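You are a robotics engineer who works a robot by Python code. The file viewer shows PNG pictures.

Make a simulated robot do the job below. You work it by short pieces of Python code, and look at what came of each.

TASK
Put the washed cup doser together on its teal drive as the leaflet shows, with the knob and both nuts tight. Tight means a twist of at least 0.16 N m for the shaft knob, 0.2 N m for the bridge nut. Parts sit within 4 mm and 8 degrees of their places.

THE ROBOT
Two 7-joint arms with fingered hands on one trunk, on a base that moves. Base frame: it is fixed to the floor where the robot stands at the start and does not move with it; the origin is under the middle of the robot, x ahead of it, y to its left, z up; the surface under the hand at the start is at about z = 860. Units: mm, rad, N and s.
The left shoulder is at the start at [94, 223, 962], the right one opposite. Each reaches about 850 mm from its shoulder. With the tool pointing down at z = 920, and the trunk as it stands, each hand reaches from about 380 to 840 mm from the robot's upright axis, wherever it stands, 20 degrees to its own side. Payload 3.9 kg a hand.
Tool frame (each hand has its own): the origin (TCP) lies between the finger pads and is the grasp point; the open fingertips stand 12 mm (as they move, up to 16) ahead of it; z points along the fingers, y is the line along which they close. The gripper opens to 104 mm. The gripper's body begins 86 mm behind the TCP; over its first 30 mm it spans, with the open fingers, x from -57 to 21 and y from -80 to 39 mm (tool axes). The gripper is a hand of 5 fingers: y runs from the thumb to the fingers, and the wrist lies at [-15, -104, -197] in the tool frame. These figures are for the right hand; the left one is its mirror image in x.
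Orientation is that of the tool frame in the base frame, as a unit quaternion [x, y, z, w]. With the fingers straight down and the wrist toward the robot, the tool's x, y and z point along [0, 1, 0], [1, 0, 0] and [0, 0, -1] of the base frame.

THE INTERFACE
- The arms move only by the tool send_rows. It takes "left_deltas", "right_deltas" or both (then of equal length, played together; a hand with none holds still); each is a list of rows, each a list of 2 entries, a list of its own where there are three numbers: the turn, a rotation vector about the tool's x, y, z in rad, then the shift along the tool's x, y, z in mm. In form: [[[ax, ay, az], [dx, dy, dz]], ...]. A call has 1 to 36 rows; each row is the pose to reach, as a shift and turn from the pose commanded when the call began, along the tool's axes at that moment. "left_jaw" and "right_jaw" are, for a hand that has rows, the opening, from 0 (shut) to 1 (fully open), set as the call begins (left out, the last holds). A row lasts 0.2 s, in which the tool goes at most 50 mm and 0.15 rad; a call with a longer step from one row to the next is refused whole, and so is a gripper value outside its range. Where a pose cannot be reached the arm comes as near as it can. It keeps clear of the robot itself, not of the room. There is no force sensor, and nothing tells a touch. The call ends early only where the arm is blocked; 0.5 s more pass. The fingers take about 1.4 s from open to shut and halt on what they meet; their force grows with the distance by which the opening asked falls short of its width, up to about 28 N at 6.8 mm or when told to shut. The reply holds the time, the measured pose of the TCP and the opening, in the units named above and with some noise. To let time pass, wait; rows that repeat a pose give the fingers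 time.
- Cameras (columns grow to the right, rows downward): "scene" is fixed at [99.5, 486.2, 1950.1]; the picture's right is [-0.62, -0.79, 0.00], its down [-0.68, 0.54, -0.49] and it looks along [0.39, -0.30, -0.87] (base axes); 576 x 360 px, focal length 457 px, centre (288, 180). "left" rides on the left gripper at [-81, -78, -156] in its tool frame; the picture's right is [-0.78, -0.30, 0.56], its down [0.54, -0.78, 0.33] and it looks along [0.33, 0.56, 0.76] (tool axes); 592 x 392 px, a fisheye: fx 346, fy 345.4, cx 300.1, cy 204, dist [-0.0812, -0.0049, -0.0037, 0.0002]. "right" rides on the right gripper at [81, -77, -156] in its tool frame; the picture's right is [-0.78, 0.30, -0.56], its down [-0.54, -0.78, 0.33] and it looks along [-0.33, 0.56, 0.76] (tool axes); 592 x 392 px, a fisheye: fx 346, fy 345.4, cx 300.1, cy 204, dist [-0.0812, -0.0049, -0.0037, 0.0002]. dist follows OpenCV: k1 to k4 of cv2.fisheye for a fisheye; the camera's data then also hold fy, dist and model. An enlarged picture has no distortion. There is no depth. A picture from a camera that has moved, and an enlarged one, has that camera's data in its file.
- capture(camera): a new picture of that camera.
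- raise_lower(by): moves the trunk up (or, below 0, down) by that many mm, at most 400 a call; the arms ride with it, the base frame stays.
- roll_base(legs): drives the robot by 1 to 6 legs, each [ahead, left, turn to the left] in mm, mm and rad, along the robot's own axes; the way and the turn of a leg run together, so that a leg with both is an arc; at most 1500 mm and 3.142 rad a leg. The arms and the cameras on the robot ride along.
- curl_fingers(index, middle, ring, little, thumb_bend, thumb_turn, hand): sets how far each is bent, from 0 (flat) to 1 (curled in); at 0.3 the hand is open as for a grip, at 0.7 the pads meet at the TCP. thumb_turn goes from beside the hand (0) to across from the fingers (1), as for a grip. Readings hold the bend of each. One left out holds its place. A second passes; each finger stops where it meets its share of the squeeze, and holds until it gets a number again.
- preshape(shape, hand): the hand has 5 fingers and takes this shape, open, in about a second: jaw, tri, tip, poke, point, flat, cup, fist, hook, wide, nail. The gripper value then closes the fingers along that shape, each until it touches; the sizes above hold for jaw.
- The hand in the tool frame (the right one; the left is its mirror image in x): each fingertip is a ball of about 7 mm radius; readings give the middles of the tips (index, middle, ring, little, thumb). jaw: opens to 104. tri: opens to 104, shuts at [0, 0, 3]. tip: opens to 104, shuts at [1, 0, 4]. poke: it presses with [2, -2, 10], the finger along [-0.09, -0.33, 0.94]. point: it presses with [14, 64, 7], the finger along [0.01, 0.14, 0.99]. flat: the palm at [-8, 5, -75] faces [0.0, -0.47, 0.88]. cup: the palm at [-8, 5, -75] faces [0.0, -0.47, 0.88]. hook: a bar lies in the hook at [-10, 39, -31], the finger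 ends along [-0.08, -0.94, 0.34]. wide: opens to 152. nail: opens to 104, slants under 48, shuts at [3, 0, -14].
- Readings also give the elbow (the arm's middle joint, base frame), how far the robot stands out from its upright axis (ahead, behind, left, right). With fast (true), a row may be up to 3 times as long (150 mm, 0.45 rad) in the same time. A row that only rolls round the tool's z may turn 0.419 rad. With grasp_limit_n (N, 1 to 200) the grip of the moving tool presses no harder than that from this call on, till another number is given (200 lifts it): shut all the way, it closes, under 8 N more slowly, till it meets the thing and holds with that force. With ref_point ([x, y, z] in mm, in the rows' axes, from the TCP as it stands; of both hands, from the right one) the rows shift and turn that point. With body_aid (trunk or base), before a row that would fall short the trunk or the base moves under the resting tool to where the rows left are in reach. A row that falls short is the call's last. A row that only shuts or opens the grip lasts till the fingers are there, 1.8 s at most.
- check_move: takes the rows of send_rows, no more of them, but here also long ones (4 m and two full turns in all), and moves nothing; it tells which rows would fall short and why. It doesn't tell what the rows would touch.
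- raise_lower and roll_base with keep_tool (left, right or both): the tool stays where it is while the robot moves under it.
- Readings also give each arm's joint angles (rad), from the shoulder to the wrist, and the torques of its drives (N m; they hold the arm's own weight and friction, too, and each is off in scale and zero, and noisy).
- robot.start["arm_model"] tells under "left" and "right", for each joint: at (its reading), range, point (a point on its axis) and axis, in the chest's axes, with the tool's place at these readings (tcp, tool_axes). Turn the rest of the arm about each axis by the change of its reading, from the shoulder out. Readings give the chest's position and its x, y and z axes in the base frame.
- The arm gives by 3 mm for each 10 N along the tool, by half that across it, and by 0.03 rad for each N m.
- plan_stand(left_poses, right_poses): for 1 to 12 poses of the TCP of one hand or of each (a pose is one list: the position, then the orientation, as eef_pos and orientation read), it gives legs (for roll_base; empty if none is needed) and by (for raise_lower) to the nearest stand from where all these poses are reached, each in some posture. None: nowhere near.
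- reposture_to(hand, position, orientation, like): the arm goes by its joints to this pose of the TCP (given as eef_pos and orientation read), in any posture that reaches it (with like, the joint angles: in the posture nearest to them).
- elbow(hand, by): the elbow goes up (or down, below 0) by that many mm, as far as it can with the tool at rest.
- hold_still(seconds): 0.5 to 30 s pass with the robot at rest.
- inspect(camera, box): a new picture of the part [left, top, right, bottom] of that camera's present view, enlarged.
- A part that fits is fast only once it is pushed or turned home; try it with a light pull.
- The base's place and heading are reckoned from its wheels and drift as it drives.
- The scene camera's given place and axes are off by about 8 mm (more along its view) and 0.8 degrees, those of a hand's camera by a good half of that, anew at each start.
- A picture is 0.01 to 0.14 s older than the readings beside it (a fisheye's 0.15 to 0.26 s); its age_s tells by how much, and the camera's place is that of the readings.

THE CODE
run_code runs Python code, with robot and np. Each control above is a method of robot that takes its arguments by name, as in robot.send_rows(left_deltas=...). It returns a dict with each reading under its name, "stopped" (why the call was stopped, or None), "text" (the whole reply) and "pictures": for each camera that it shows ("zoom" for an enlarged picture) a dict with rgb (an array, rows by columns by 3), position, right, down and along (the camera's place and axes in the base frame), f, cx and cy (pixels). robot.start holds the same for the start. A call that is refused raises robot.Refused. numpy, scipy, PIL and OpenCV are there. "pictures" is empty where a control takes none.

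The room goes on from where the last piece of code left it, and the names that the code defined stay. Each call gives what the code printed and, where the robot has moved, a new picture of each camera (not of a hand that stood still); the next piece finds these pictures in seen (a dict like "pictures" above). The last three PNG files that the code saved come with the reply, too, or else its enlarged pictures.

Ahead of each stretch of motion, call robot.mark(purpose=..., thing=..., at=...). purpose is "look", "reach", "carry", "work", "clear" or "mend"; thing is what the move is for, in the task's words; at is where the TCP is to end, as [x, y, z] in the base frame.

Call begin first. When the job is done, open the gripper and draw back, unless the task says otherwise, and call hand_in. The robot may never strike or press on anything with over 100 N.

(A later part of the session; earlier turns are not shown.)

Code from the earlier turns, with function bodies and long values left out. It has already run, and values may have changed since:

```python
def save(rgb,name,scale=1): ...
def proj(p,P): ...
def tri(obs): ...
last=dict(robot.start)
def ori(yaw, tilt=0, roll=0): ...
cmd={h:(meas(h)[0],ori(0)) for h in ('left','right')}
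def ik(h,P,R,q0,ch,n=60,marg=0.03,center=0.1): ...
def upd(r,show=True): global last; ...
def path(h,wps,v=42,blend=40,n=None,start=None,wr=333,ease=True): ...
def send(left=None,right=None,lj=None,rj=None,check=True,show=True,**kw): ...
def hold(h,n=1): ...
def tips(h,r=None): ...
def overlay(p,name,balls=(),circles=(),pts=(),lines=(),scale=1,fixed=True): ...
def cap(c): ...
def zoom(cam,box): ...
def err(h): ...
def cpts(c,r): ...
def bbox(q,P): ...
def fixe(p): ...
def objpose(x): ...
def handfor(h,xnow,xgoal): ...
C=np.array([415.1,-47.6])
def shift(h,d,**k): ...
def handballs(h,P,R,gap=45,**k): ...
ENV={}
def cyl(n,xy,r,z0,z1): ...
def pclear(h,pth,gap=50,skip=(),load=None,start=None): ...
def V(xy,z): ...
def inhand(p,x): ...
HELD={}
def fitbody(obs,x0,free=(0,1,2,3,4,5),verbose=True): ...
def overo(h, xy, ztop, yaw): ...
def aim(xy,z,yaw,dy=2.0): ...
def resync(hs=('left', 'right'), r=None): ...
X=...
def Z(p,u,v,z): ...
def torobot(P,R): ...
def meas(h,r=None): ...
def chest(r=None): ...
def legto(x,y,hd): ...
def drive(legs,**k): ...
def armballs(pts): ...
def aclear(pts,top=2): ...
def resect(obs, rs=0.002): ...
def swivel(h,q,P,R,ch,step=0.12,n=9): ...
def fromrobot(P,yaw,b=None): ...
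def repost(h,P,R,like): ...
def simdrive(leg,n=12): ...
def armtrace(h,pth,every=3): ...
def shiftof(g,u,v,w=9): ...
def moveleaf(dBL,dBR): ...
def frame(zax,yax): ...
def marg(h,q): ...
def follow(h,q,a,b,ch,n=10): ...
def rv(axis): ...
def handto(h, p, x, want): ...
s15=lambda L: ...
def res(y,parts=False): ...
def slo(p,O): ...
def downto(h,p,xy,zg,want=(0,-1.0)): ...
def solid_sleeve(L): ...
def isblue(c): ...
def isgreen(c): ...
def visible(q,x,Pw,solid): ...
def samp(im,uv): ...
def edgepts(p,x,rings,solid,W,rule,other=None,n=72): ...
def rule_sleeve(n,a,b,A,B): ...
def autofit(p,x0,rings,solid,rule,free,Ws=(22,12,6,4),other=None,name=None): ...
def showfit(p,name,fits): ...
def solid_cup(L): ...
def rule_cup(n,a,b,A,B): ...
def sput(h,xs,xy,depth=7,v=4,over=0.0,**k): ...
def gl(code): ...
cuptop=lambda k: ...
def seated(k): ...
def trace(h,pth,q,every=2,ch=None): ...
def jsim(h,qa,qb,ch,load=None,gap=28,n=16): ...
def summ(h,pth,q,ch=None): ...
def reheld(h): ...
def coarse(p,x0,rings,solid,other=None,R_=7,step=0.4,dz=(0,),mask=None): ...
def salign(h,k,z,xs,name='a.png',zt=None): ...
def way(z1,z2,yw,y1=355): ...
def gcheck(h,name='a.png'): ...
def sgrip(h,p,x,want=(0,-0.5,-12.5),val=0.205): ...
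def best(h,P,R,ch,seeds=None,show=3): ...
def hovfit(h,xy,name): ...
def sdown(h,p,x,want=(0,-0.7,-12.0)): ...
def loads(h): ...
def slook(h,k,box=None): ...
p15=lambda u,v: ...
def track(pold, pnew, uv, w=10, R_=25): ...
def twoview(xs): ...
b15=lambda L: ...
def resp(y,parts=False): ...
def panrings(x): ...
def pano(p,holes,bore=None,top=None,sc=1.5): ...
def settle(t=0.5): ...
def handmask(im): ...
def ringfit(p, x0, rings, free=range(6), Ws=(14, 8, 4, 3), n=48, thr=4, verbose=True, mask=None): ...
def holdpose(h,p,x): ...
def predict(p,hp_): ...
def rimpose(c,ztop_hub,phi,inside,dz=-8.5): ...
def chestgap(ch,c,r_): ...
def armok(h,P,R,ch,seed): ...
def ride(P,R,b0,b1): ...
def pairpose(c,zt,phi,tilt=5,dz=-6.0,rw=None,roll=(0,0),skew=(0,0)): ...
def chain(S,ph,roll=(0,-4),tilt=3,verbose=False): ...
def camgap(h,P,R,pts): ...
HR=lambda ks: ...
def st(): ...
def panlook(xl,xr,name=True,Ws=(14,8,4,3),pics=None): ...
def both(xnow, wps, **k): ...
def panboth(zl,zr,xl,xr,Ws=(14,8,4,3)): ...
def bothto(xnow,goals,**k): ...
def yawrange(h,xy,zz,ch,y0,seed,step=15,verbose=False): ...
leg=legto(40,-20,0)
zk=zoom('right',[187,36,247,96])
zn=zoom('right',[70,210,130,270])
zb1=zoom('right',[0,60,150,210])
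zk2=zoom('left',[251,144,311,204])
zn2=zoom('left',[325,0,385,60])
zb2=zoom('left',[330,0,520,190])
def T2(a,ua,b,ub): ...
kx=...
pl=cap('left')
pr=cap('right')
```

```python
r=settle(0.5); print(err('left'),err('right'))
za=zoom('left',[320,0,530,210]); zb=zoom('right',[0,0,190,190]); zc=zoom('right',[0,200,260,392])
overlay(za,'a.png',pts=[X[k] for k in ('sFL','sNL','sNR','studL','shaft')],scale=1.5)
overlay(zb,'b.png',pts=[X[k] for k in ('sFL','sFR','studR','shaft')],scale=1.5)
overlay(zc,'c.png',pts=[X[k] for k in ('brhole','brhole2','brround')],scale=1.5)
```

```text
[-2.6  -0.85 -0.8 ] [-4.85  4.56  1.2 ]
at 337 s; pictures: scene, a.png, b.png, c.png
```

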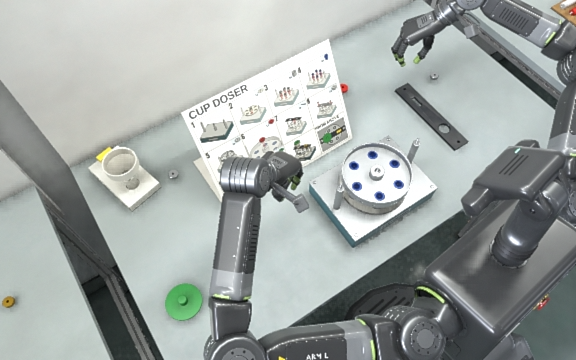

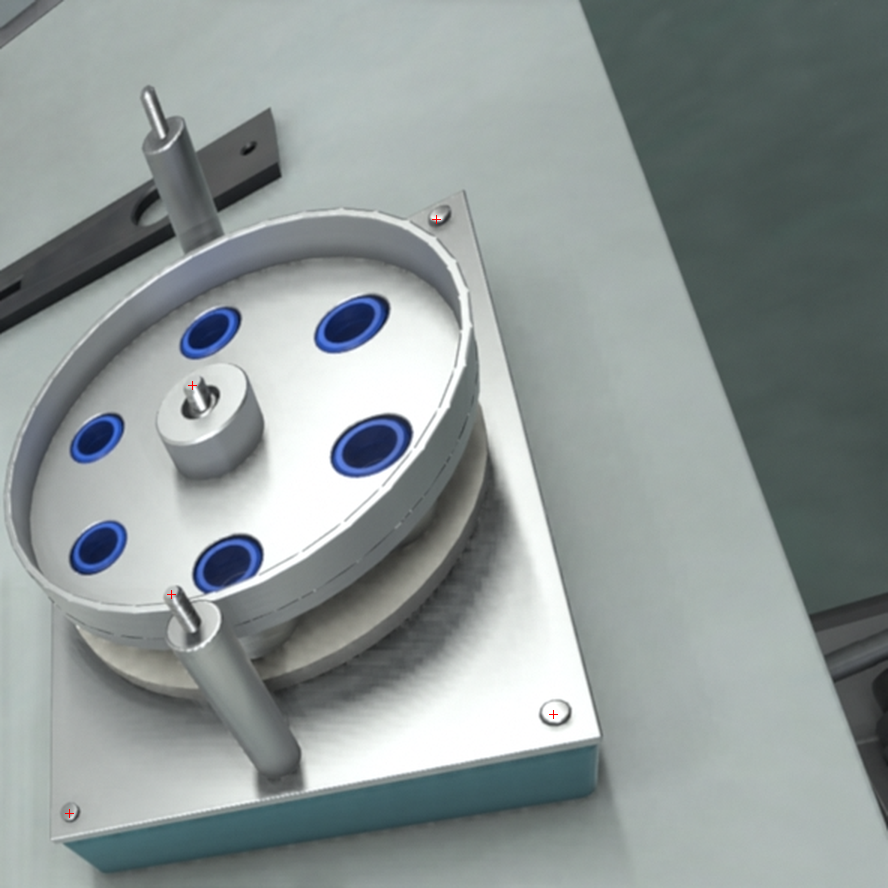

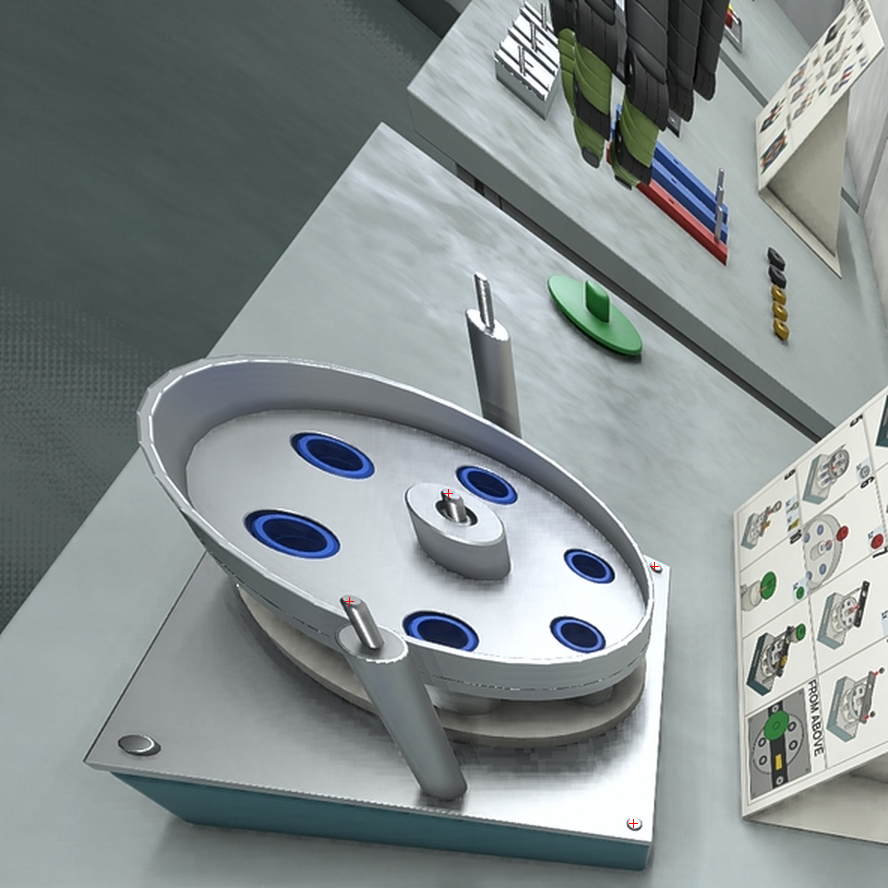

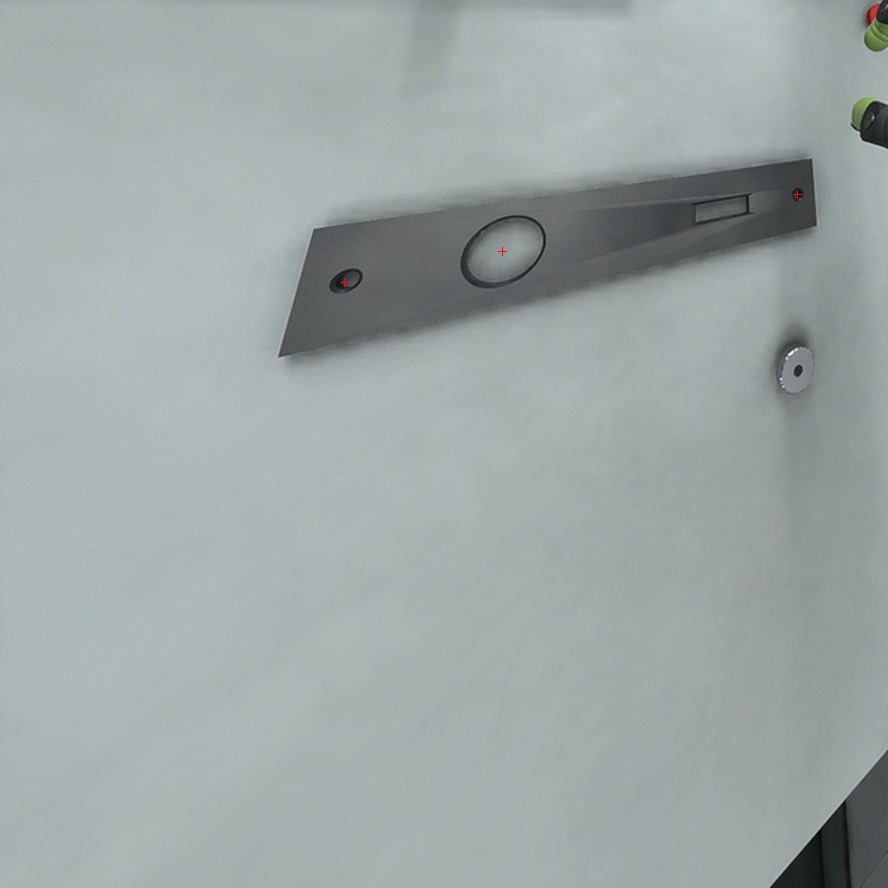

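```python
resync(); KN=np.array([734.6,-233.0]); cyl('red',KN,17,861,875)
g=aim(KN,872.5,55,1.0); pre=(g[0]+[0,0,30],g[1])
prr=path('right',[(pre[0]+[-12,-12,35],g[1]),pre],v=45,blend=35)
q,*o=summ('right',prr+[g],last['right_joint angles']); print(q.round(1),o); pclear('right',prr,48)
g2=aim(C,1022,120,1.0)
pc=path('right',[(g[0]+[0,0,40],g[1]),(V((600,-240),1040),ori(75)),(V((450,-80),1060),ori(115)),g2],start=g,v=45); q,*o=summ('right',pc,q); print(q.round(1),o); pclear('right',pc,33,skip=('red',),start=g)
ch=chest()
for yaw in range(120,-136,-15):
    P,R=aim(C,1000,yaw,1.0); q,e,pts=ik('right',P,R,q,ch,n=25,center=0); c,r_=handballs('right',P,R,33); cw,rw=armballs(pts)
    cl,rl=handballs('left',*cmd['left'],22)
    print(yaw,q.round(1),round(e),pts[3].round(),'cam',camgap('right',P,R,pts),'chest',chestgap(ch,c,r_),chestgap(ch,cw[:9],rw[:9]),aclear(pts,1),'lefthand',round((np.linalg.norm(c[:,None]-cl[None],axis=2)-r_[:,None]-rl[None]).min()))
```

```text
[ 1.8  0.5 -1.9  0.7  2.4 -1.  -0.9] [array([ 390., -373., 1103.]), 0, (137, 'leaf', 7), np.float64(1.18)]
right 8 rows, clear [(20.7, 'red', 7), (30.5, 'table', 7), (59.7, 'foot', 7), (78.3, 'leaf', 4)]
[ 2.2  0.6 -1.7  1.8  2.5 -1.2 -1. ] [array([ 346., -401., 1208.]), 0, (137, 'leaf', 0), np.float64(1.32)]
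right 14 rows, clear [(5.6, 'table', 0), (22.4, 'shaft', 13), (26.9, 'panhub', 13), (29.0, 'pan', 13)]
120 [ 2.2  0.6 -1.8  1.8  2.5 -1.2 -1. ] 0 [ 349. -403. 1199.] cam 87 chest 174 214 [(131, 'studR')] lefthand 151
105 [ 2.2  0.6 -1.8  1.9  2.4 -1.  -0.8] 0 [ 331. -419. 1214.] cam 101 chest 143 200 [(125, 'studR')] lefthand 156
90 [ 2.4  0.6 -1.9  2.   2.3 -0.8 -0.5] 0 [ 311. -427. 1236.] cam 108 chest 115 180 [(119, 'studR')] lefthand 165
75 [ 2.5  0.6 -2.1  2.1  2.2 -0.7 -0.1] 0 [ 287. -422. 1270.] cam 108 chest 95 154 [(118, 'studR')] lefthand 171
60 [ 2.7  0.5 -2.3  2.2  2.1 -0.5  0.3] 0 [ 257. -397. 1314.] cam 108 chest 83 125 [(120, 'studR')] lefthand 170
45 [ 2.9  0.3 -2.4  2.2  2.  -0.3  0.7] 0 [ 216. -345. 1362.] cam 108 chest 79 88 [(127, 'studR')] lefthand 170
30 [ 2.9  0.3 -2.4  2.3  1.8 -0.5  1.2] 0 [ 208. -326. 1372.] cam 108 chest 83 63 [(138, 'studR')] lefthand 174
15 [ 2.9  0.2 -2.3  2.3  1.7 -0.6  1.6] 0 [ 208. -307. 1376.] cam 108 chest 74 43 [(151, 'studR')] lefthand 179
0 [ 2.9  0.2 -2.3  2.2  1.8 -0.8  1.8] 0 [ 209. -281. 1380.] cam 108 chest 67 27 [(165, 'studR')] lefthand 158
-15 [ 2.9  0.1 -2.2  2.2  1.9 -0.9  2. ] 0 [ 209. -252. 1382.] cam 108 chest 67 12 [(166, 'pan')] lefthand 128
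-30 [ 2.9 -0.  -2.2  2.1  2.  -1.1  2.1] 0 [ 208. -223. 1382.] cam 108 chest 73 -1 [(162, 'studL')] lefthand 98
-45 [ 2.9 -0.1 -2.2  2.   2.2 -1.2  2.2] 0 [ 210. -196. 1378.] cam 108 chest 87 -11 [(148, 'studL')] lefthand 75
-60 [ 2.9 -0.2 -2.3  1.9  2.3 -1.3  2.3] 0 [ 215. -173. 1371.] cam 108 chest 106 -20 [(135, 'studL')] lefthand 66
-75 [ 2.9 -0.2 -2.3  1.8  2.5 -1.4  2.5] 0 [ 222. -155. 1363.] cam 108 chest 129 -24 [(125, 'studL')] lefthand 75
-90 [ 2.8 -0.3 -2.4  1.7  2.6 -1.5  2.6] 0 [ 231. -142. 1353.] cam 108 chest 155 -31 [(119, 'studL')] lefthand 77
-105 [ 2.8 -0.3 -2.4  1.6  2.7 -1.6  2.7] 0 [ 241. -133. 1344.] cam 108 chest 182 -27 [(118, 'studL')] lefthand 65
-120 [ 2.7 -0.3 -2.5  1.5  2.8 -1.7  2.9] 0 [ 263. -141. 1335.] cam 108 chest 187 -4 [(120, 'studL')] lefthand 64
-135 [ 2.6 -0.2 -2.5  1.4  2.8 -1.7  3. ] 50 [ 289. -161. 1322.] cam 89 chest 189 30 [(139, 'studL')] lefthand 76
at 337 s; pictures: none, as the robot has not moved
```

```python
q0=np.array(last['right_joint angles'])
sw=sorted(swivel('right',q0,*cmd['right'],ch,step=0.08,n=12),key=lambda a:-a[1][3][2])
for q,pts in sw:
    if pts[3][2]>1200 or pts[3][2]<1000: continue
    z0=pts[3].round(); q,*o=summ('right',prr+[g],q); oa=o; q,*o=summ('right',pc,q); res=[]
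    for yaw in range(120,-136,-15):
        P,R=aim(C,1000,yaw,1.0); q,e,pts=ik('right',P,R,q,ch,n=25,center=0); c,r_=handballs('right',P,R,33); cw,rw=armballs(pts)
        res.append((yaw,round(e),camgap('right',P,R,pts),chestgap(ch,cw[:9],rw[:9]),aclear(pts,1)[0][0],round(pts[3][2]),round(abs(q[5]),1)))
    res=np.array(res); ok=(res[:,1]<2)
    print(z0,oa[0],oa[2:],'| range',res[ok,0].max(),res[ok,0].min(),'cam',res[ok,2].min(),'chest',res[ok,3].min(),'clr',res[ok,4].min(),'elz',res[ok,5].min(),res[ok,5].max(),'q6',res[ok,6].max())
```

```text
[ 260. -502. 1189.] [ 390. -373. 1101.] [(137, 'leaf', 7), np.float64(1.19)] | range 120.0 -120.0 cam 87.0 chest -31.0 clr 118.0 elz 1195.0 1382.0 q6 1.7
[ 264. -505. 1177.] [ 389. -375. 1094.] [(137, 'leaf', 7), np.float64(1.22)] | range 120.0 -120.0 cam 87.0 chest -29.0 clr 118.0 elz 1179.0 1381.0 q6 1.7
[ 268. -506. 1165.] [ 389. -377. 1087.] [(137, 'leaf', 7), np.float64(1.26)] | range 120.0 -120.0 cam 87.0 chest 9.0 clr 118.0 elz 1163.0 1360.0 q6 1.7
[ 272. -507. 1153.] [ 389. -377. 1079.] [(137, 'leaf', 7), np.float64(1.3)] | range 120.0 -120.0 cam 86.0 chest 8.0 clr 118.0 elz 1146.0 1332.0 q6 1.7
[ 276. -507. 1141.] [ 389. -378. 1071.] [(137, 'leaf', 7), np.float64(1.34)] | range 120.0 -120.0 cam 86.0 chest 8.0 clr 115.0 elz 1129.0 1332.0 q6 1.8
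[ 281. -506. 1129.] [ 389. -377. 1063.] [(137, 'leaf', 7), np.float64(1.39)] | range 120.0 -120.0 cam 85.0 chest 8.0 clr 109.0 elz 1111.0 1332.0 q6 1.9
[ 286. -504. 1117.] [ 389. -376. 1055.] [(130, 'bridge', 8), np.float64(1.43)] | range 120.0 -120.0 cam 84.0 chest 8.0 clr 103.0 elz 1093.0 1332.0 q6 2.0
[ 292. -502. 1105.] [ 389. -374. 1046.] [(122, 'bridge', 8), np.float64(1.48)] | range 120.0 -120.0 cam 84.0 chest 8.0 clr 96.0 elz 1074.0 1332.0 q6 2.0
[ 298. -498. 1092.] [ 389. -371. 1038.] [(114, 'bridge', 8), np.float64(1.53)] | range 120.0 -120.0 cam 83.0 chest 8.0 clr 89.0 elz 1056.0 1332.0 q6 2.0
[ 305. -493. 1080.] [ 390. -367. 1031.] [(106, 'bridge', 8), np.float64(1.58)] | range 120.0 -120.0 cam 82.0 chest 8.0 clr 79.0 elz 1037.0 1332.0 q6 2.0
[ 312. -486. 1068.] [ 390. -363. 1023.] [(99, 'bridge', 8), np.float64(1.64)] | range 120.0 -120.0 cam 82.0 chest 8.0 clr 69.0 elz 1019.0 1332.0 q6 2.0
[ 319. -478. 1056.] [ 391. -358. 1017.] [(92, 'bridge', 8), np.float64(1.69)] | range 120.0 -120.0 cam 81.0 chest 8.0 clr 59.0 elz 1002.0 1332.0 q6 2.0
[ 327. -469. 1044.] [ 392. -352. 1010.] [(86, 'bridge', 8), np.float64(1.75)] | range 120.0 -120.0 cam 80.0 chest 8.0 clr 48.0 elz 984.0 1332.0 q6 2.0
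[ 335. -457. 1033.] [ 392. -346. 1005.] [(80, 'bridge', 8), np.float64(1.82)] | range 120.0 -120.0 cam 80.0 chest 8.0 clr 42.0 elz 974.0 1332.0 q6 2.0
[ 344. -444. 1022.] [ 393. -340.  999.] [(75, 'bridge', 8), np.float64(1.88)] | range 120.0 -120.0 cam 80.0 chest 8.0 clr 42.0 elz 974.0 1332.0 q6 2.0
[ 353. -430. 1014.] [ 394. -333.  995.] [(70, 'bridge', 8), np.float64(1.94)] | range 120.0 -120.0 cam 80.0 chest 8.0 clr 41.0 elz 974.0 1332.0 q6 2.0
at 337 s; pictures: none, as the robot has not moved
```

```python
robot.mark(purpose='reach',thing='red shaft knob',at=torobot(*g)[0].tolist())
r=upd(robot.elbow(hand='right',by=-65),False); print(r['right_elbow'])
r=send(right=prr+prr[-1:],rj=0.46)
zk=zoom('right',[230,170,370,310]); overlay(zk,'a.png',circles=[(V(KN,874.3),4.3),(V(KN,873.3),16.5)],pts=tips('right')[[0,1,4]],scale=1.5)
q,*o=summ('right',[g]+pc,last['right_joint angles'])
for yaw in range(135,-136,-15):
    P,R=aim(C,1000,yaw,1.0); q,e,pts=ik('right',P,R,q,ch,n=25,center=0); cw,rw=armballs(pts)
    print(yaw,q.round(1),round(e),pts[3].round(),'cam',camgap('right',P,R,pts),'chest',chestgap(ch,cw[:9],rw[:9]),aclear(pts,1))
```

```text
[289.6, -508.4, 1135.0]
clock 341.2 stopped None base [53.8, -26.4, 0.009] chest [59.8, -22.4, 1082.1]
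left [ 470.49  196.52 1075.9 ] err [-0.6 -0.2 -1.3] [-0.02  0.11 -0.  ] gap 22.1 q [ 2.13  1.09 -1.47  1.81  2.15 -1.38 -0.4 ]
right [ 735.31 -232.19  900.9 ] err [ 0.14 -0.01 -1.6 ] [-0.03 -0.11  0.25] gap 44.8 q [ 1.7   0.49 -1.45  0.72  1.93 -1.17 -0.81]
135 [ 1.8  0.5 -1.3  1.7  2.3 -1.5 -1. ] 0 [ 387. -378. 1109.] cam 64 chest 233 [(105, 'studR')]
120 [ 1.8  0.6 -1.3  1.8  2.2 -1.4 -0.8] 0 [ 375. -402. 1114.] cam 85 chest 225 [(110, 'studR')]
105 [ 1.9  0.6 -1.4  1.9  2.1 -1.2 -0.5] 0 [ 361. -422. 1123.] cam 100 chest 208 [(114, 'studR')]
90 [ 1.9  0.7 -1.4  2.   2.  -1.1 -0.2] 0 [ 348. -437. 1137.] cam 108 chest 184 [(115, 'studR')]
75 [ 2.   0.7 -1.5  2.1  1.8 -1.   0.1] 0 [ 338. -444. 1155.] cam 108 chest 157 [(118, 'studR')]
60 [ 2.1  0.7 -1.6  2.2  1.7 -1.   0.5] 0 [ 331. -444. 1176.] cam 108 chest 130 [(120, 'studR')]
45 [ 2.2  0.7 -1.6  2.2  1.5 -1.1  0.9] 0 [ 330. -434. 1196.] cam 108 chest 105 [(127, 'studR')]
30 [ 2.2  0.6 -1.6  2.3  1.4 -1.2  1.2] 0 [ 332. -415. 1217.] cam 108 chest 86 [(138, 'studR')]
15 [ 2.3  0.5 -1.7  2.3  1.4 -1.4  1.6] 0 [ 337. -389. 1237.] cam 108 chest 72 [(148, 'studR')]
0 [ 2.3  0.4 -1.7  2.2  1.5 -1.5  1.8] 0 [ 340. -359. 1254.] cam 108 chest 65 [(157, 'studR')]
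-15 [ 2.4  0.3 -1.7  2.2  1.6 -1.6  2.1] 0 [ 343. -329. 1266.] cam 108 chest 64 [(165, 'studR')]
-30 [ 2.4  0.2 -1.7  2.1  1.7 -1.7  2.3] 0 [ 345. -301. 1274.] cam 108 chest 71 [(162, 'studL')]
-45 [ 2.4  0.2 -1.8  2.   1.8 -1.8  2.5] 0 [ 346. -277. 1277.] cam 108 chest 84 [(148, 'studL')]
-60 [ 2.4  0.1 -1.8  1.9  1.9 -1.8  2.7] 0 [ 348. -258. 1277.] cam 108 chest 102 [(135, 'studL')]
-75 [ 2.4  0.1 -1.8  1.8  2.  -1.9  2.8] 0 [ 350. -243. 1275.] cam 108 chest 111 [(125, 'studL')]
-90 [ 2.4 -0.  -2.   1.7  2.2 -1.8  3. ] 0 [ 336. -225. 1292.] cam 108 chest 101 [(119, 'studL')]
-105 [ 2.6 -0.1 -2.2  1.6  2.5 -1.7  3. ] 0 [ 296. -186. 1324.] cam 108 chest 50 [(118, 'studL')]
-120 [ 2.7 -0.3 -2.4  1.5  2.8 -1.7  3. ] 0 [ 271. -151. 1332.] cam 108 chest 8 [(120, 'studL')]
-135 [ 2.6 -0.2 -2.5  1.4  2.8 -1.7  3. ] 50 [ 289. -161. 1322.] cam 89 chest 30 [(139, 'studL')]
at 341 s; pictures: scene, right, a.png
```

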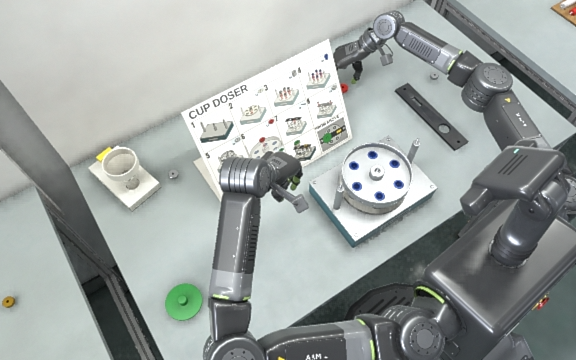

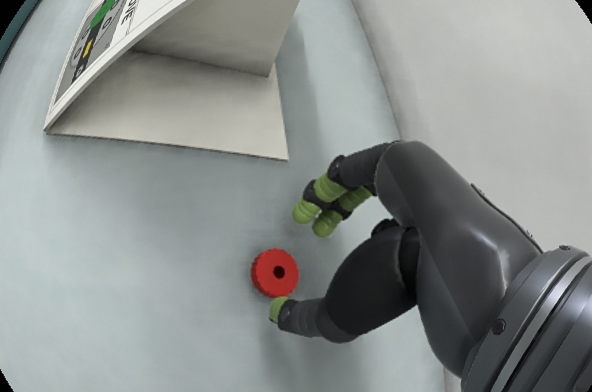

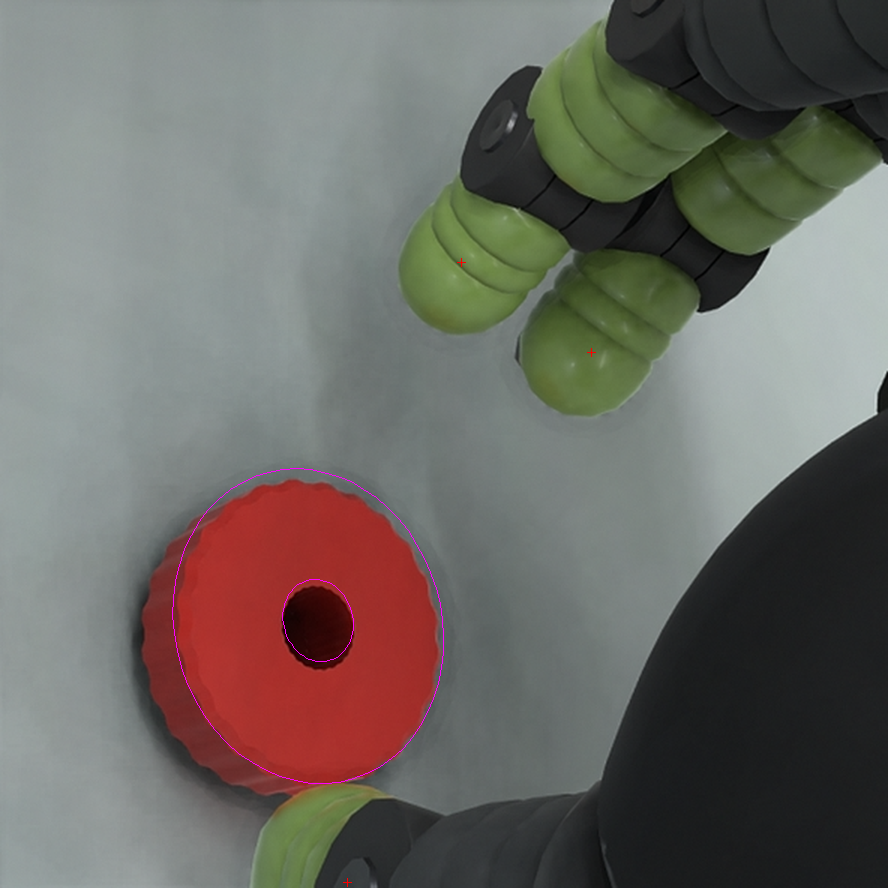

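```python
kx,_=fitbody([(zk,(0,0,0),4.3,b15([283,354,585,670])),(zk,(0,0,-1),16.0,b15([173,439,478,784]))],[*KN,874.3,0,0,0],free=(0,1))
kx2,_=fitbody([(zk,(0,0,0),4.3,b15([283,354,585,670])),(zk,(0,0,-1),16.0,b15([173,439,478,784]))],[*KN,874.3,0,0,0],free=(0,1,2))
KN=kx[:2].copy(); g=aim(KN,872.7,55,1.0); w=(g[0]-err('right')*[0.8,0.8,0.3],g[1])
r=send(right=path('right',[w],n=5)+[w],show=False); print(meas('right')[0]-g[0],tips('right')[[0,1,4]].round(1))
zk=zoom('right',[230,180,370,320]); overlay(zk,'a.png',circles=[(V(KN,874.3),4.3),(V(KN,873.3),16.0)],pts=tips('right')[[0,1,4]],scale=1.5)
```

```text
fit [ 734.35 -233.59  874.3     0.      0.      0.  ] res [[-1, -1, 0, -1], [2, 0, 0, 1]]
fit [ 733.7  -233.69  875.31    0.      0.      0.  ] res [[-1, -1, 0, -1], [2, 0, 0, 1]]
[ 0.39  0.87 -0.5 ] [[ 745.4 -200.9  868.3]
 [ 760.3 -211.1  868. ]
 [ 717.7 -258.1  869.2]]
at 343 s; pictures: scene, right, a.png
```

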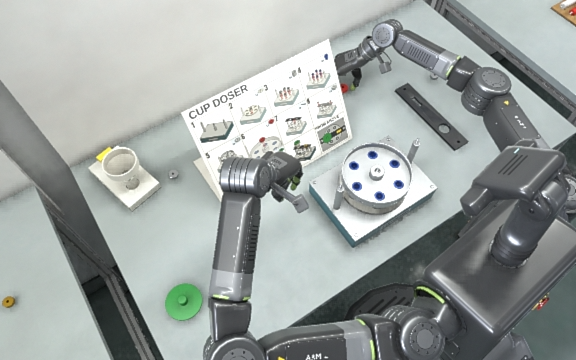

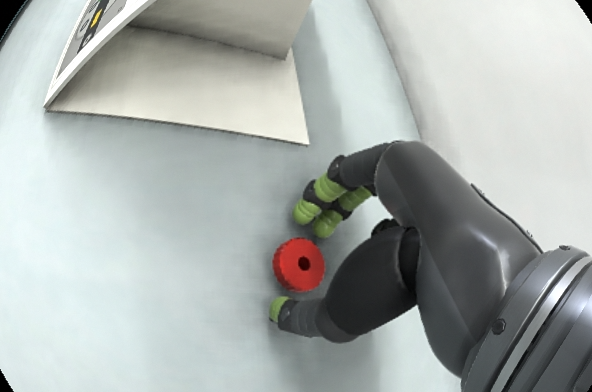

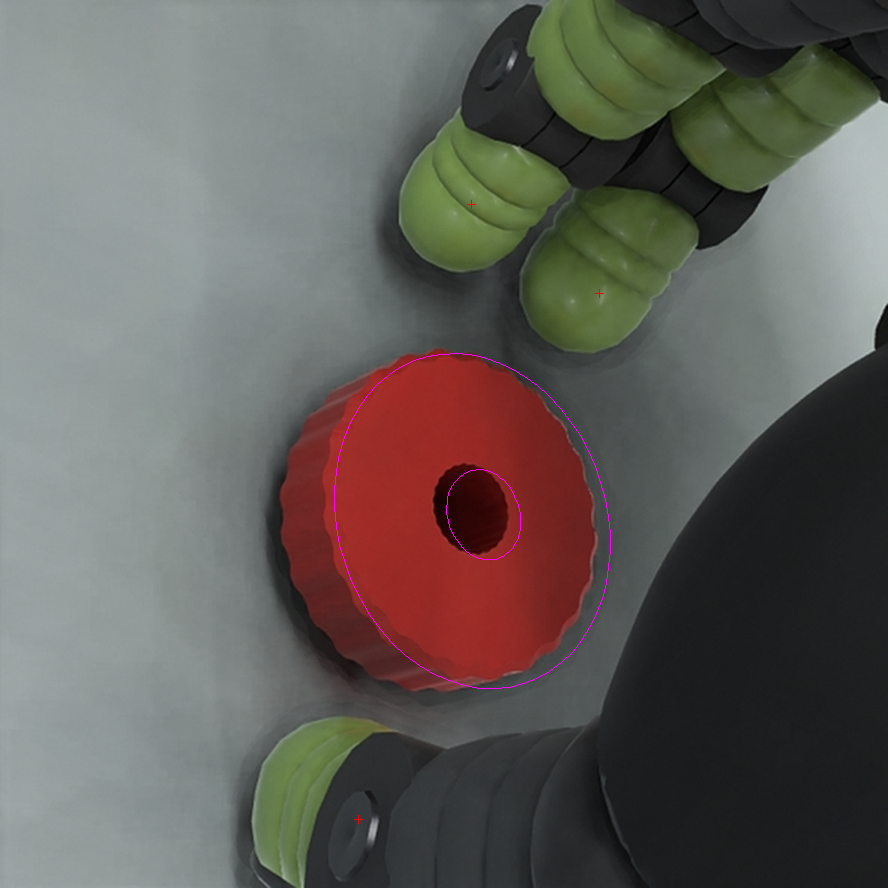

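```python
KB=[230,180,370,320]
r=send(right=hold('right',3),rj=0.225,grasp_limit_n=10,show=False,check=False); print(r['right_finger_gap'],r['right_fingertips'])
zk0=zoom('right',KB); save(zk0['rgb'],'a.png',1.5)
robot.mark(purpose='carry',thing='red shaft knob',at=torobot(*g2)[0].tolist())
pp=shift('right',[0,0,26],n=4); r=send(right=pp+pp[-1:],show=False); print(r['right_finger_gap'],r['right_fingertips'])
zk=zoom('right',KB); save(zk['rgb'],'b.png',1.5)
```

```text
23.4 [[8.6, 18.6, 3.8], [-8.6, 18.8, 3.3], [-24.8, -6.1, -63.1], [-35.5, -7.0, -69.4], [0.2, -22.7, 2.5]]
23.9 [[7.7, 18.5, 4.5], [-9.0, 18.2, 4.8], [-24.6, -6.3, -59.7], [-35.7, -7.4, -66.3], [0.2, -22.7, 2.5]]
at 346 s; pictures: scene, right, a.png, b.png
```

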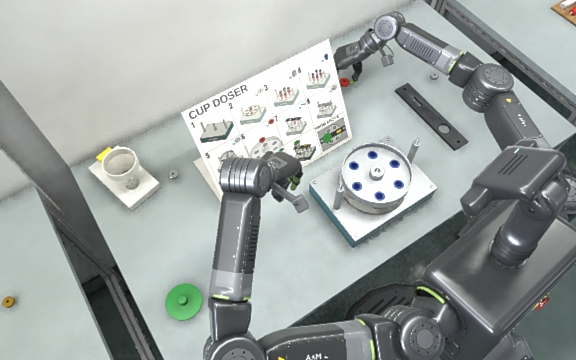

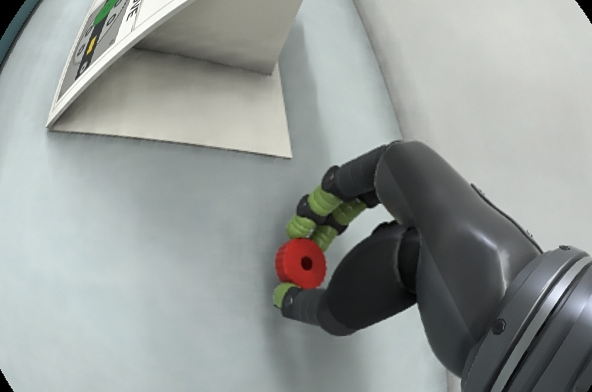

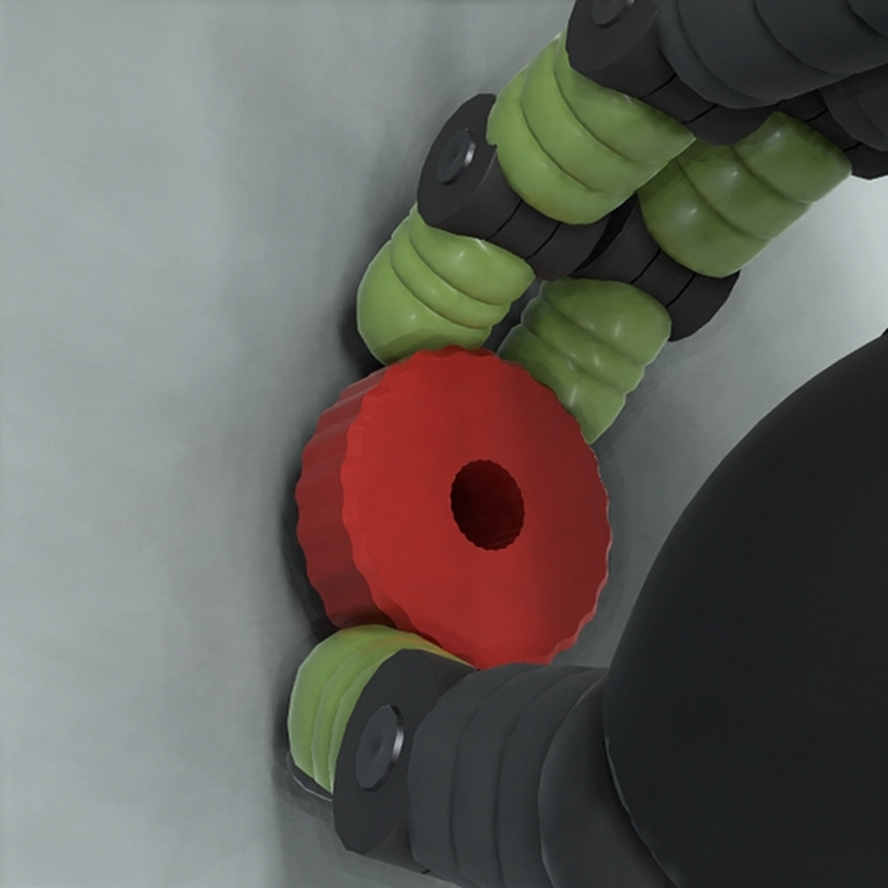

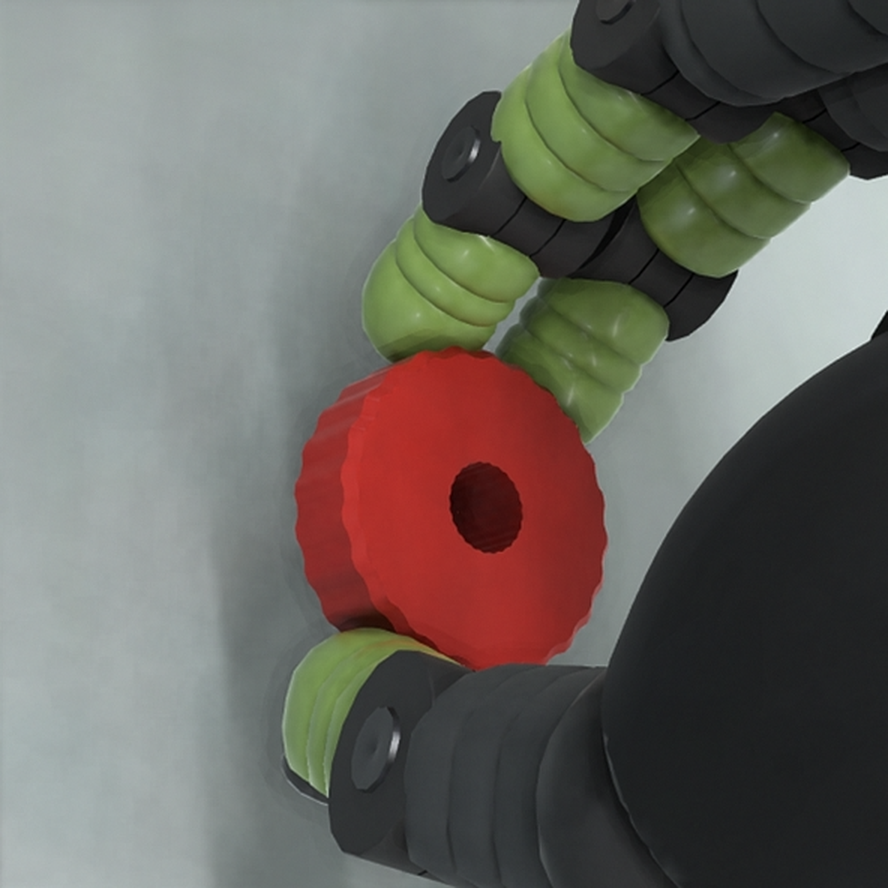

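```python
def knobobs(p,hole,top,bot=None):
    o=[(p,(0,0,0),4.3,b15(hole)),(p,(0,0,-1),15.8,s15(top))]
    if bot: o.append((p,(0,0,-9.3),15.8,s15(bot)))
    return o
P,R=meas('right')
kx,_=fitbody(knobobs(zk,[449,523,462,553],[(343,480),(350,430),(380,378),(445,348),(510,364),(560,408),(595,470),(607,540),(596,606),(565,652),(347,530),(385,606)],[(294,490),(300,447),(320,412),(300,552),(318,598)]),[*(P+R.apply([0,-1,-2.5])),0,0,0],free=(0,1,2,3,4))
HELD['right']=inhand(zk,kx); print(HELD['right'])
# for comparison: on the table before the pinch
g2=overo('right',C,1016,140); print(g2[0],(g2[1]*ori(140).inv()).as_rotvec(degrees=True))
```

```text
fit [ 733.5  -234.09  902.53   -1.88    3.32    0.  ] res [[1, 0, -1, -2], [0, 0, 0, 0, 0, 0, 0, 0, 0, 0, 1, -1], [0, 2, 1, -1, -2]]
(array([-0.4 , -1.6 , -2.68]), array([-0.03,  0.06, -1.  ]))
[ 413.55  -46.71 1013.42] [3.58 1.67 0.  ]
at 346 s; pictures: none, as the robot has not moved
```

```python
HELD['right']=(HELD['right'][0],np.array([0,0,-1.])); del ENV['red']
g2=overo('right',C,1016,140); p0,R0=cmd['right']
pc=path('right',[(p0+[-15,-15,45],ori(58)),(V((600,-250),1035),ori(80)),(V((470,-100),1058),ori(125)),(g2[0]+[0,0,22],g2[1]),g2],v=45,blend=[30,60,40,15])
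print(summ('right',pc,last['right_joint angles'])); pclear('right',pc,24,load=np.array([[0,-1.6,2,17]]))
r=send(right=pc+pc[-1:])
zk=zoom('right',[200,180,380,360]); zl=zoom('left',[345,0,435,80])
save(zk['rgb'],'a.png',1.5); save(zl['rgb'],'b.png',1.5)
```

```text
(array([ 1.8 ,  0.44, -1.27,  1.65,  2.28, -1.62, -1.08]), array([ 392., -366., 1111.]), 0, (108, 'studR', 14), np.float64(1.68))
right 15 rows, clear [(0.3, 'shaft', 14), (9.3, 'panhub', 14), (12.3, 'pan', 14), (23.9, 'table', 0)]
clock 350.2 stopped None base [53.8, -26.4, 0.009] chest [58.4, -21.4, 1082.8]
left [ 470.39  197.02 1075.9 ] err [-0.7  0.3 -1.3] [-0.02  0.11 -0.  ] gap 22.1 q [ 2.13  1.09 -1.48  1.81  2.15 -1.38 -0.41]
right [ 412.19  -47.27 1013.3 ] err [-1.43 -0.39 -0.02] [ 0.2  -0.16  0.01] gap 23.4 q [ 1.81  0.46 -1.29  1.66  2.29 -1.61 -1.09]
at 350 s; pictures: scene, right, a.png, b.png
```

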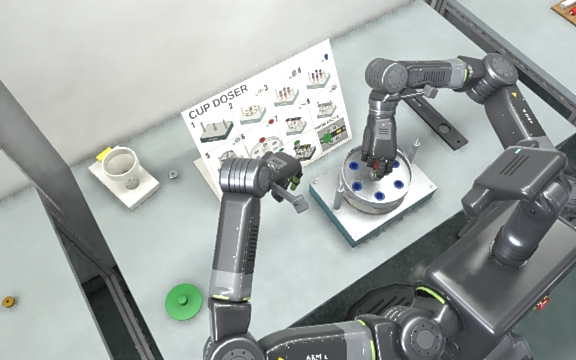

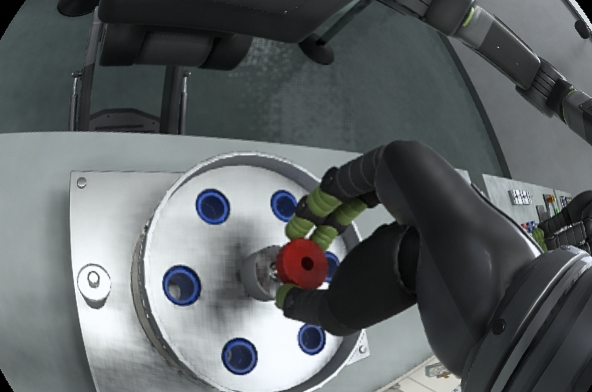

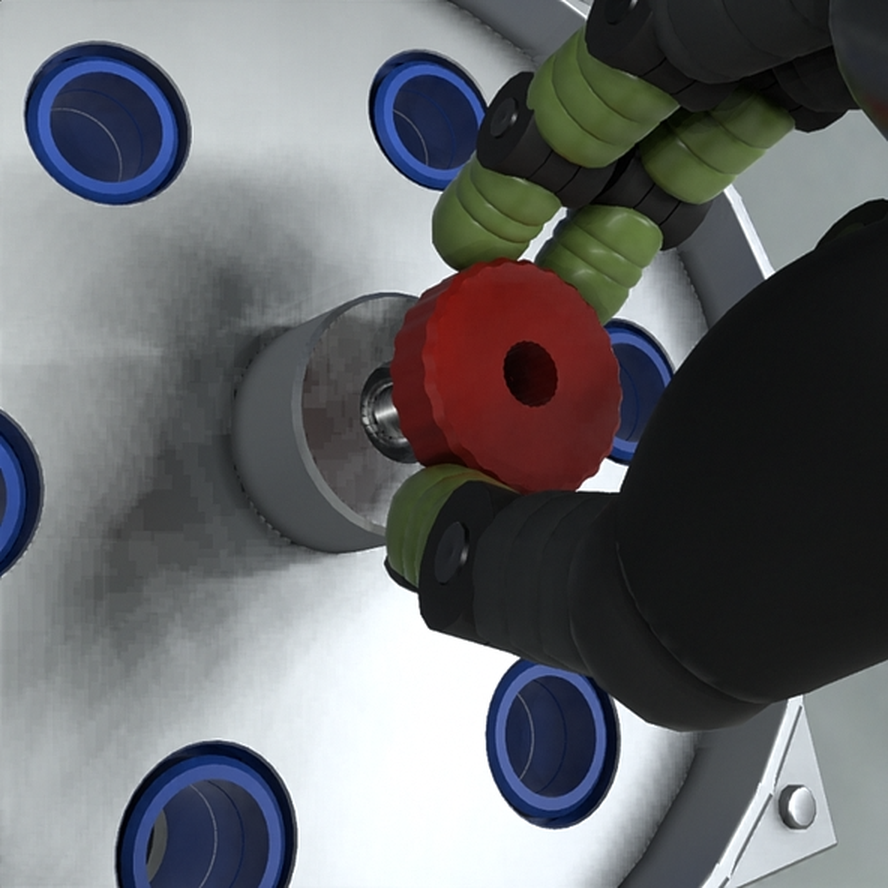

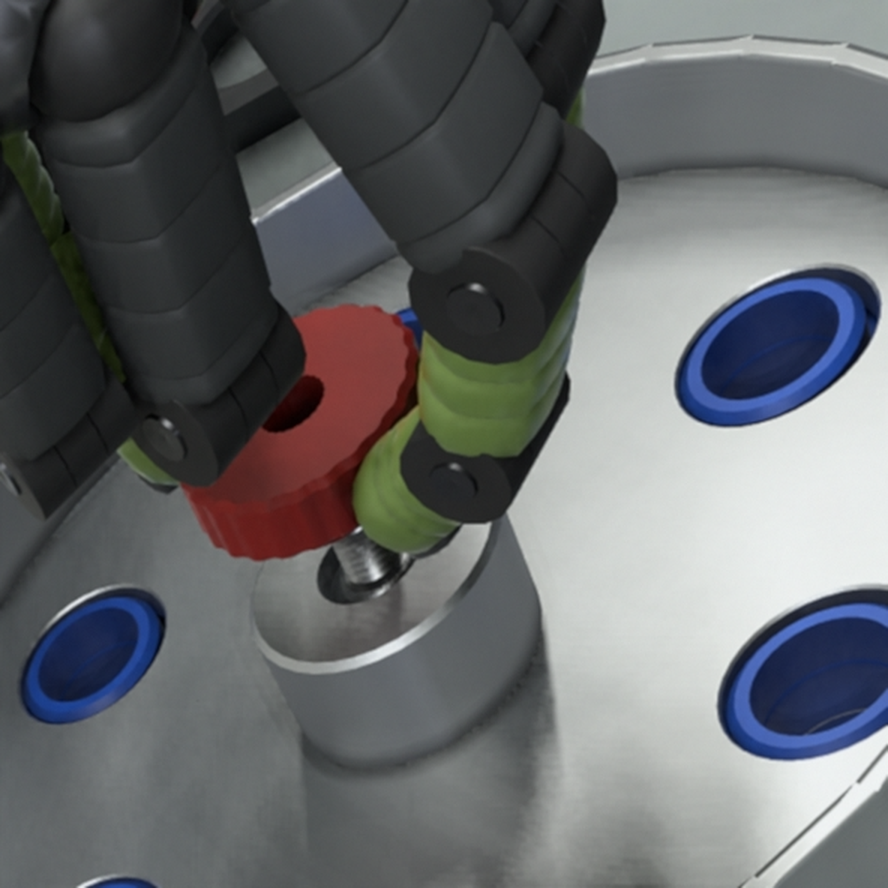

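```python
ZH=984.3
HC=lambda a:V(C+60*np.array([np.cos(np.radians(a)),np.sin(np.radians(a))]),ZH-21)
for p in (zk,zl): print([(a,(proj(fixe(p),HC(a))*1.5).round().tolist()) for a in np.arange(24.9,360,60).round(1)])
def nearhole(p,b):
    c=np.array([(b[0]+b[1])/2,(b[2]+b[3])/2]); return min((HC(a) for a in np.arange(24.9,360,60)),key=lambda P:np.linalg.norm(proj(fixe(p),P)*1.5-c))
ob=[(zk,(nearhole(zk,b),13.16),b15(b)) for b in ([24,191,41,205],[486,620,656,828])]+[(zk,(nearhole(zk,[115,297,740,930]),13.16),b15([115,297,740,None])),(zk,(nearhole(zk,[369,495,50,190]),13.16),b15([369,None,50,190])),(zk,(V(C,ZH-0.7),17.85),s15([(291,410),(299,350),(335,308),(385,292),(302,470),(335,513)])),(zk,(V(C,ZH),7.48),s15([(360,410),(370,378),(372,445),(400,461)]))]
resect(ob)
ob=[(zl,(nearhole(zl,b),13.16),b15(b)) for b in ([21,167,585,724],[674,882,265,427])]+[(zl,(nearhole(zl,[718,940,585,760]),13.16),b15([718,None,None,760])),(zl,(V(C,ZH-0.7),17.85),s15([(251,603),(262,650),(300,672),(350,670),(420,639),(470,595),(498,545)])),(zl,(V(C,ZH),7.48),s15([(317,580),(328,599),(360,602),(395,585),(412,560)]))]
resect(ob)
print(T2(zk,(530,373),zl,(291,402)))
o=knobobs(zk,[503,558,341,406],[(422,350),(428,315),(448,280),(497,258),(550,268),(590,303),(613,350),(622,398),(614,445),(590,485),(428,395),(447,438)],[(392,365),(396,335),(412,310),(395,408),(412,442)])
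o+=[(zl,(0,0,0),4.3,s15([(262,424),(275,431),(300,424),(318,406),(323,388),(312,376)])),(zl,(0,0,-1),15.8,s15([(300,316),(340,305),(380,308),(408,328),(419,362),(405,400),(352,465),(310,491),(260,506),(215,505),(186,490)])),(zl,(0,0,-9.3),15.8,s15([(215,543),(240,557),(275,558),(310,549),(340,534)]))]
kx,_=fitbody(o,[*C,1016,0,0,0],free=(0,1,2,3,4)); P,R=objpose(kx); print('boss centre',P+R.apply([0,0,-13.8]),C)
```

```text
[(np.float64(24.9), [558.0, 747.0]), (np.float64(84.9), [627.0, 399.0]), (np.float64(144.9), [434.0, 127.0]), (np.float64(204.9), [110.0, 131.0]), (np.float64(264.9), [-55.0, 507.0]), (np.float64(324.9), [212.0, 861.0])]
[(np.float64(24.9), [90.0, 950.0]), (np.float64(84.9), [439.0, 993.0]), (np.float64(144.9), [823.0, 672.0]), (np.float64(204.9), [772.0, 345.0]), (np.float64(264.9), [392.0, 371.0]), (np.float64(324.9), [87.0, 655.0])]
camera offset [1.76 0.28 0.6 ] [-0.12 -0.02  0.11] [[-1, -2, 1, -1], [0, 0, -5, 0], [0, -1, 2, 0], [-1, 0, 0, 0], [1, 3, 1, 0, 3, 3], [0, -1, 0, -1]]
camera offset [0.23 0.14 0.79] [ 0.02 -0.01  0.04] [[-1, 0, 0, 0], [1, -1, 0, 0], [1, 0, 0, 0], [0, 0, 1, 1, 1, 2, 2], [1, -1, -1, -1, -3]]
(array([ 415.7,  -46.4, 1014.1]), [0.04, 0.04])
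fit [ 415.62  -46.23 1014.21   -0.11   -2.51    0.  ] res [[1, 0, -1, -1], [1, 2, 3, 1, 1, 1, -1, 0, 1, 4, 0, 0], [0, 1, -1, 0, -2], [0, 1, 1, 0, -1, -1], [1, 1, 1, 0, 2, 0, 0, 0, -1, -1, 2], [1, 1, 1, 0, 0]]
boss centre [ 416.22  -46.25 1000.42] [415.1 -47.6]
at 350 s; pictures: none, as the robot has not moved
```

```python
w1=handfor('right',kx,[*C,1011,0,0,0]); w2=handfor('right',kx,[*C,1004.5,0,0,0])
robot.mark(purpose='carry',thing='red shaft knob',at=torobot(*w2)[0].tolist())
pp=[w1]+path('right',[w2],start=w1,n=3,ease=False)+[w2]
r=send(right=pp); print(r['right_fingertips'],r['right_joint torques'])
zk=zoom('right',[200,180,380,360]); zl=zoom('left',[345,0,435,80])
save(zk['rgb'],'a.png',1.5); save(zl['rgb'],'b.png',1.5)
```

```text
clock 351.8 stopped None base [53.9, -26.4, 0.009] chest [58.4, -21.0, 1082.8]
left [ 470.    198.73 1076.6 ] err [-1.09  2.01 -0.6 ] [-0.13  0.09 -0.  ] gap 22.1 q [ 2.13  1.09 -1.48  1.81  2.15 -1.38 -0.41]
right [ 413.28  -48.47 1004.3 ] err [ 0.21 -0.22  0.6 ] [0.08 0.1  0.16] gap 25.2 q [ 1.77  0.46 -1.29  1.65  2.31 -1.62 -1.1 ]
[[9.2, 18.0, 4.4], [-8.7, 19.1, 3.8], [-26.2, -6.3, -61.7], [-36.6, -6.9, -66.1], [0.0, -21.8, 2.7]] [15.29, 1.38, 7.17, -0.95, 0.48, 0.07, -0.03]
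at 352 s; pictures: scene, right, a.png, b.png
```

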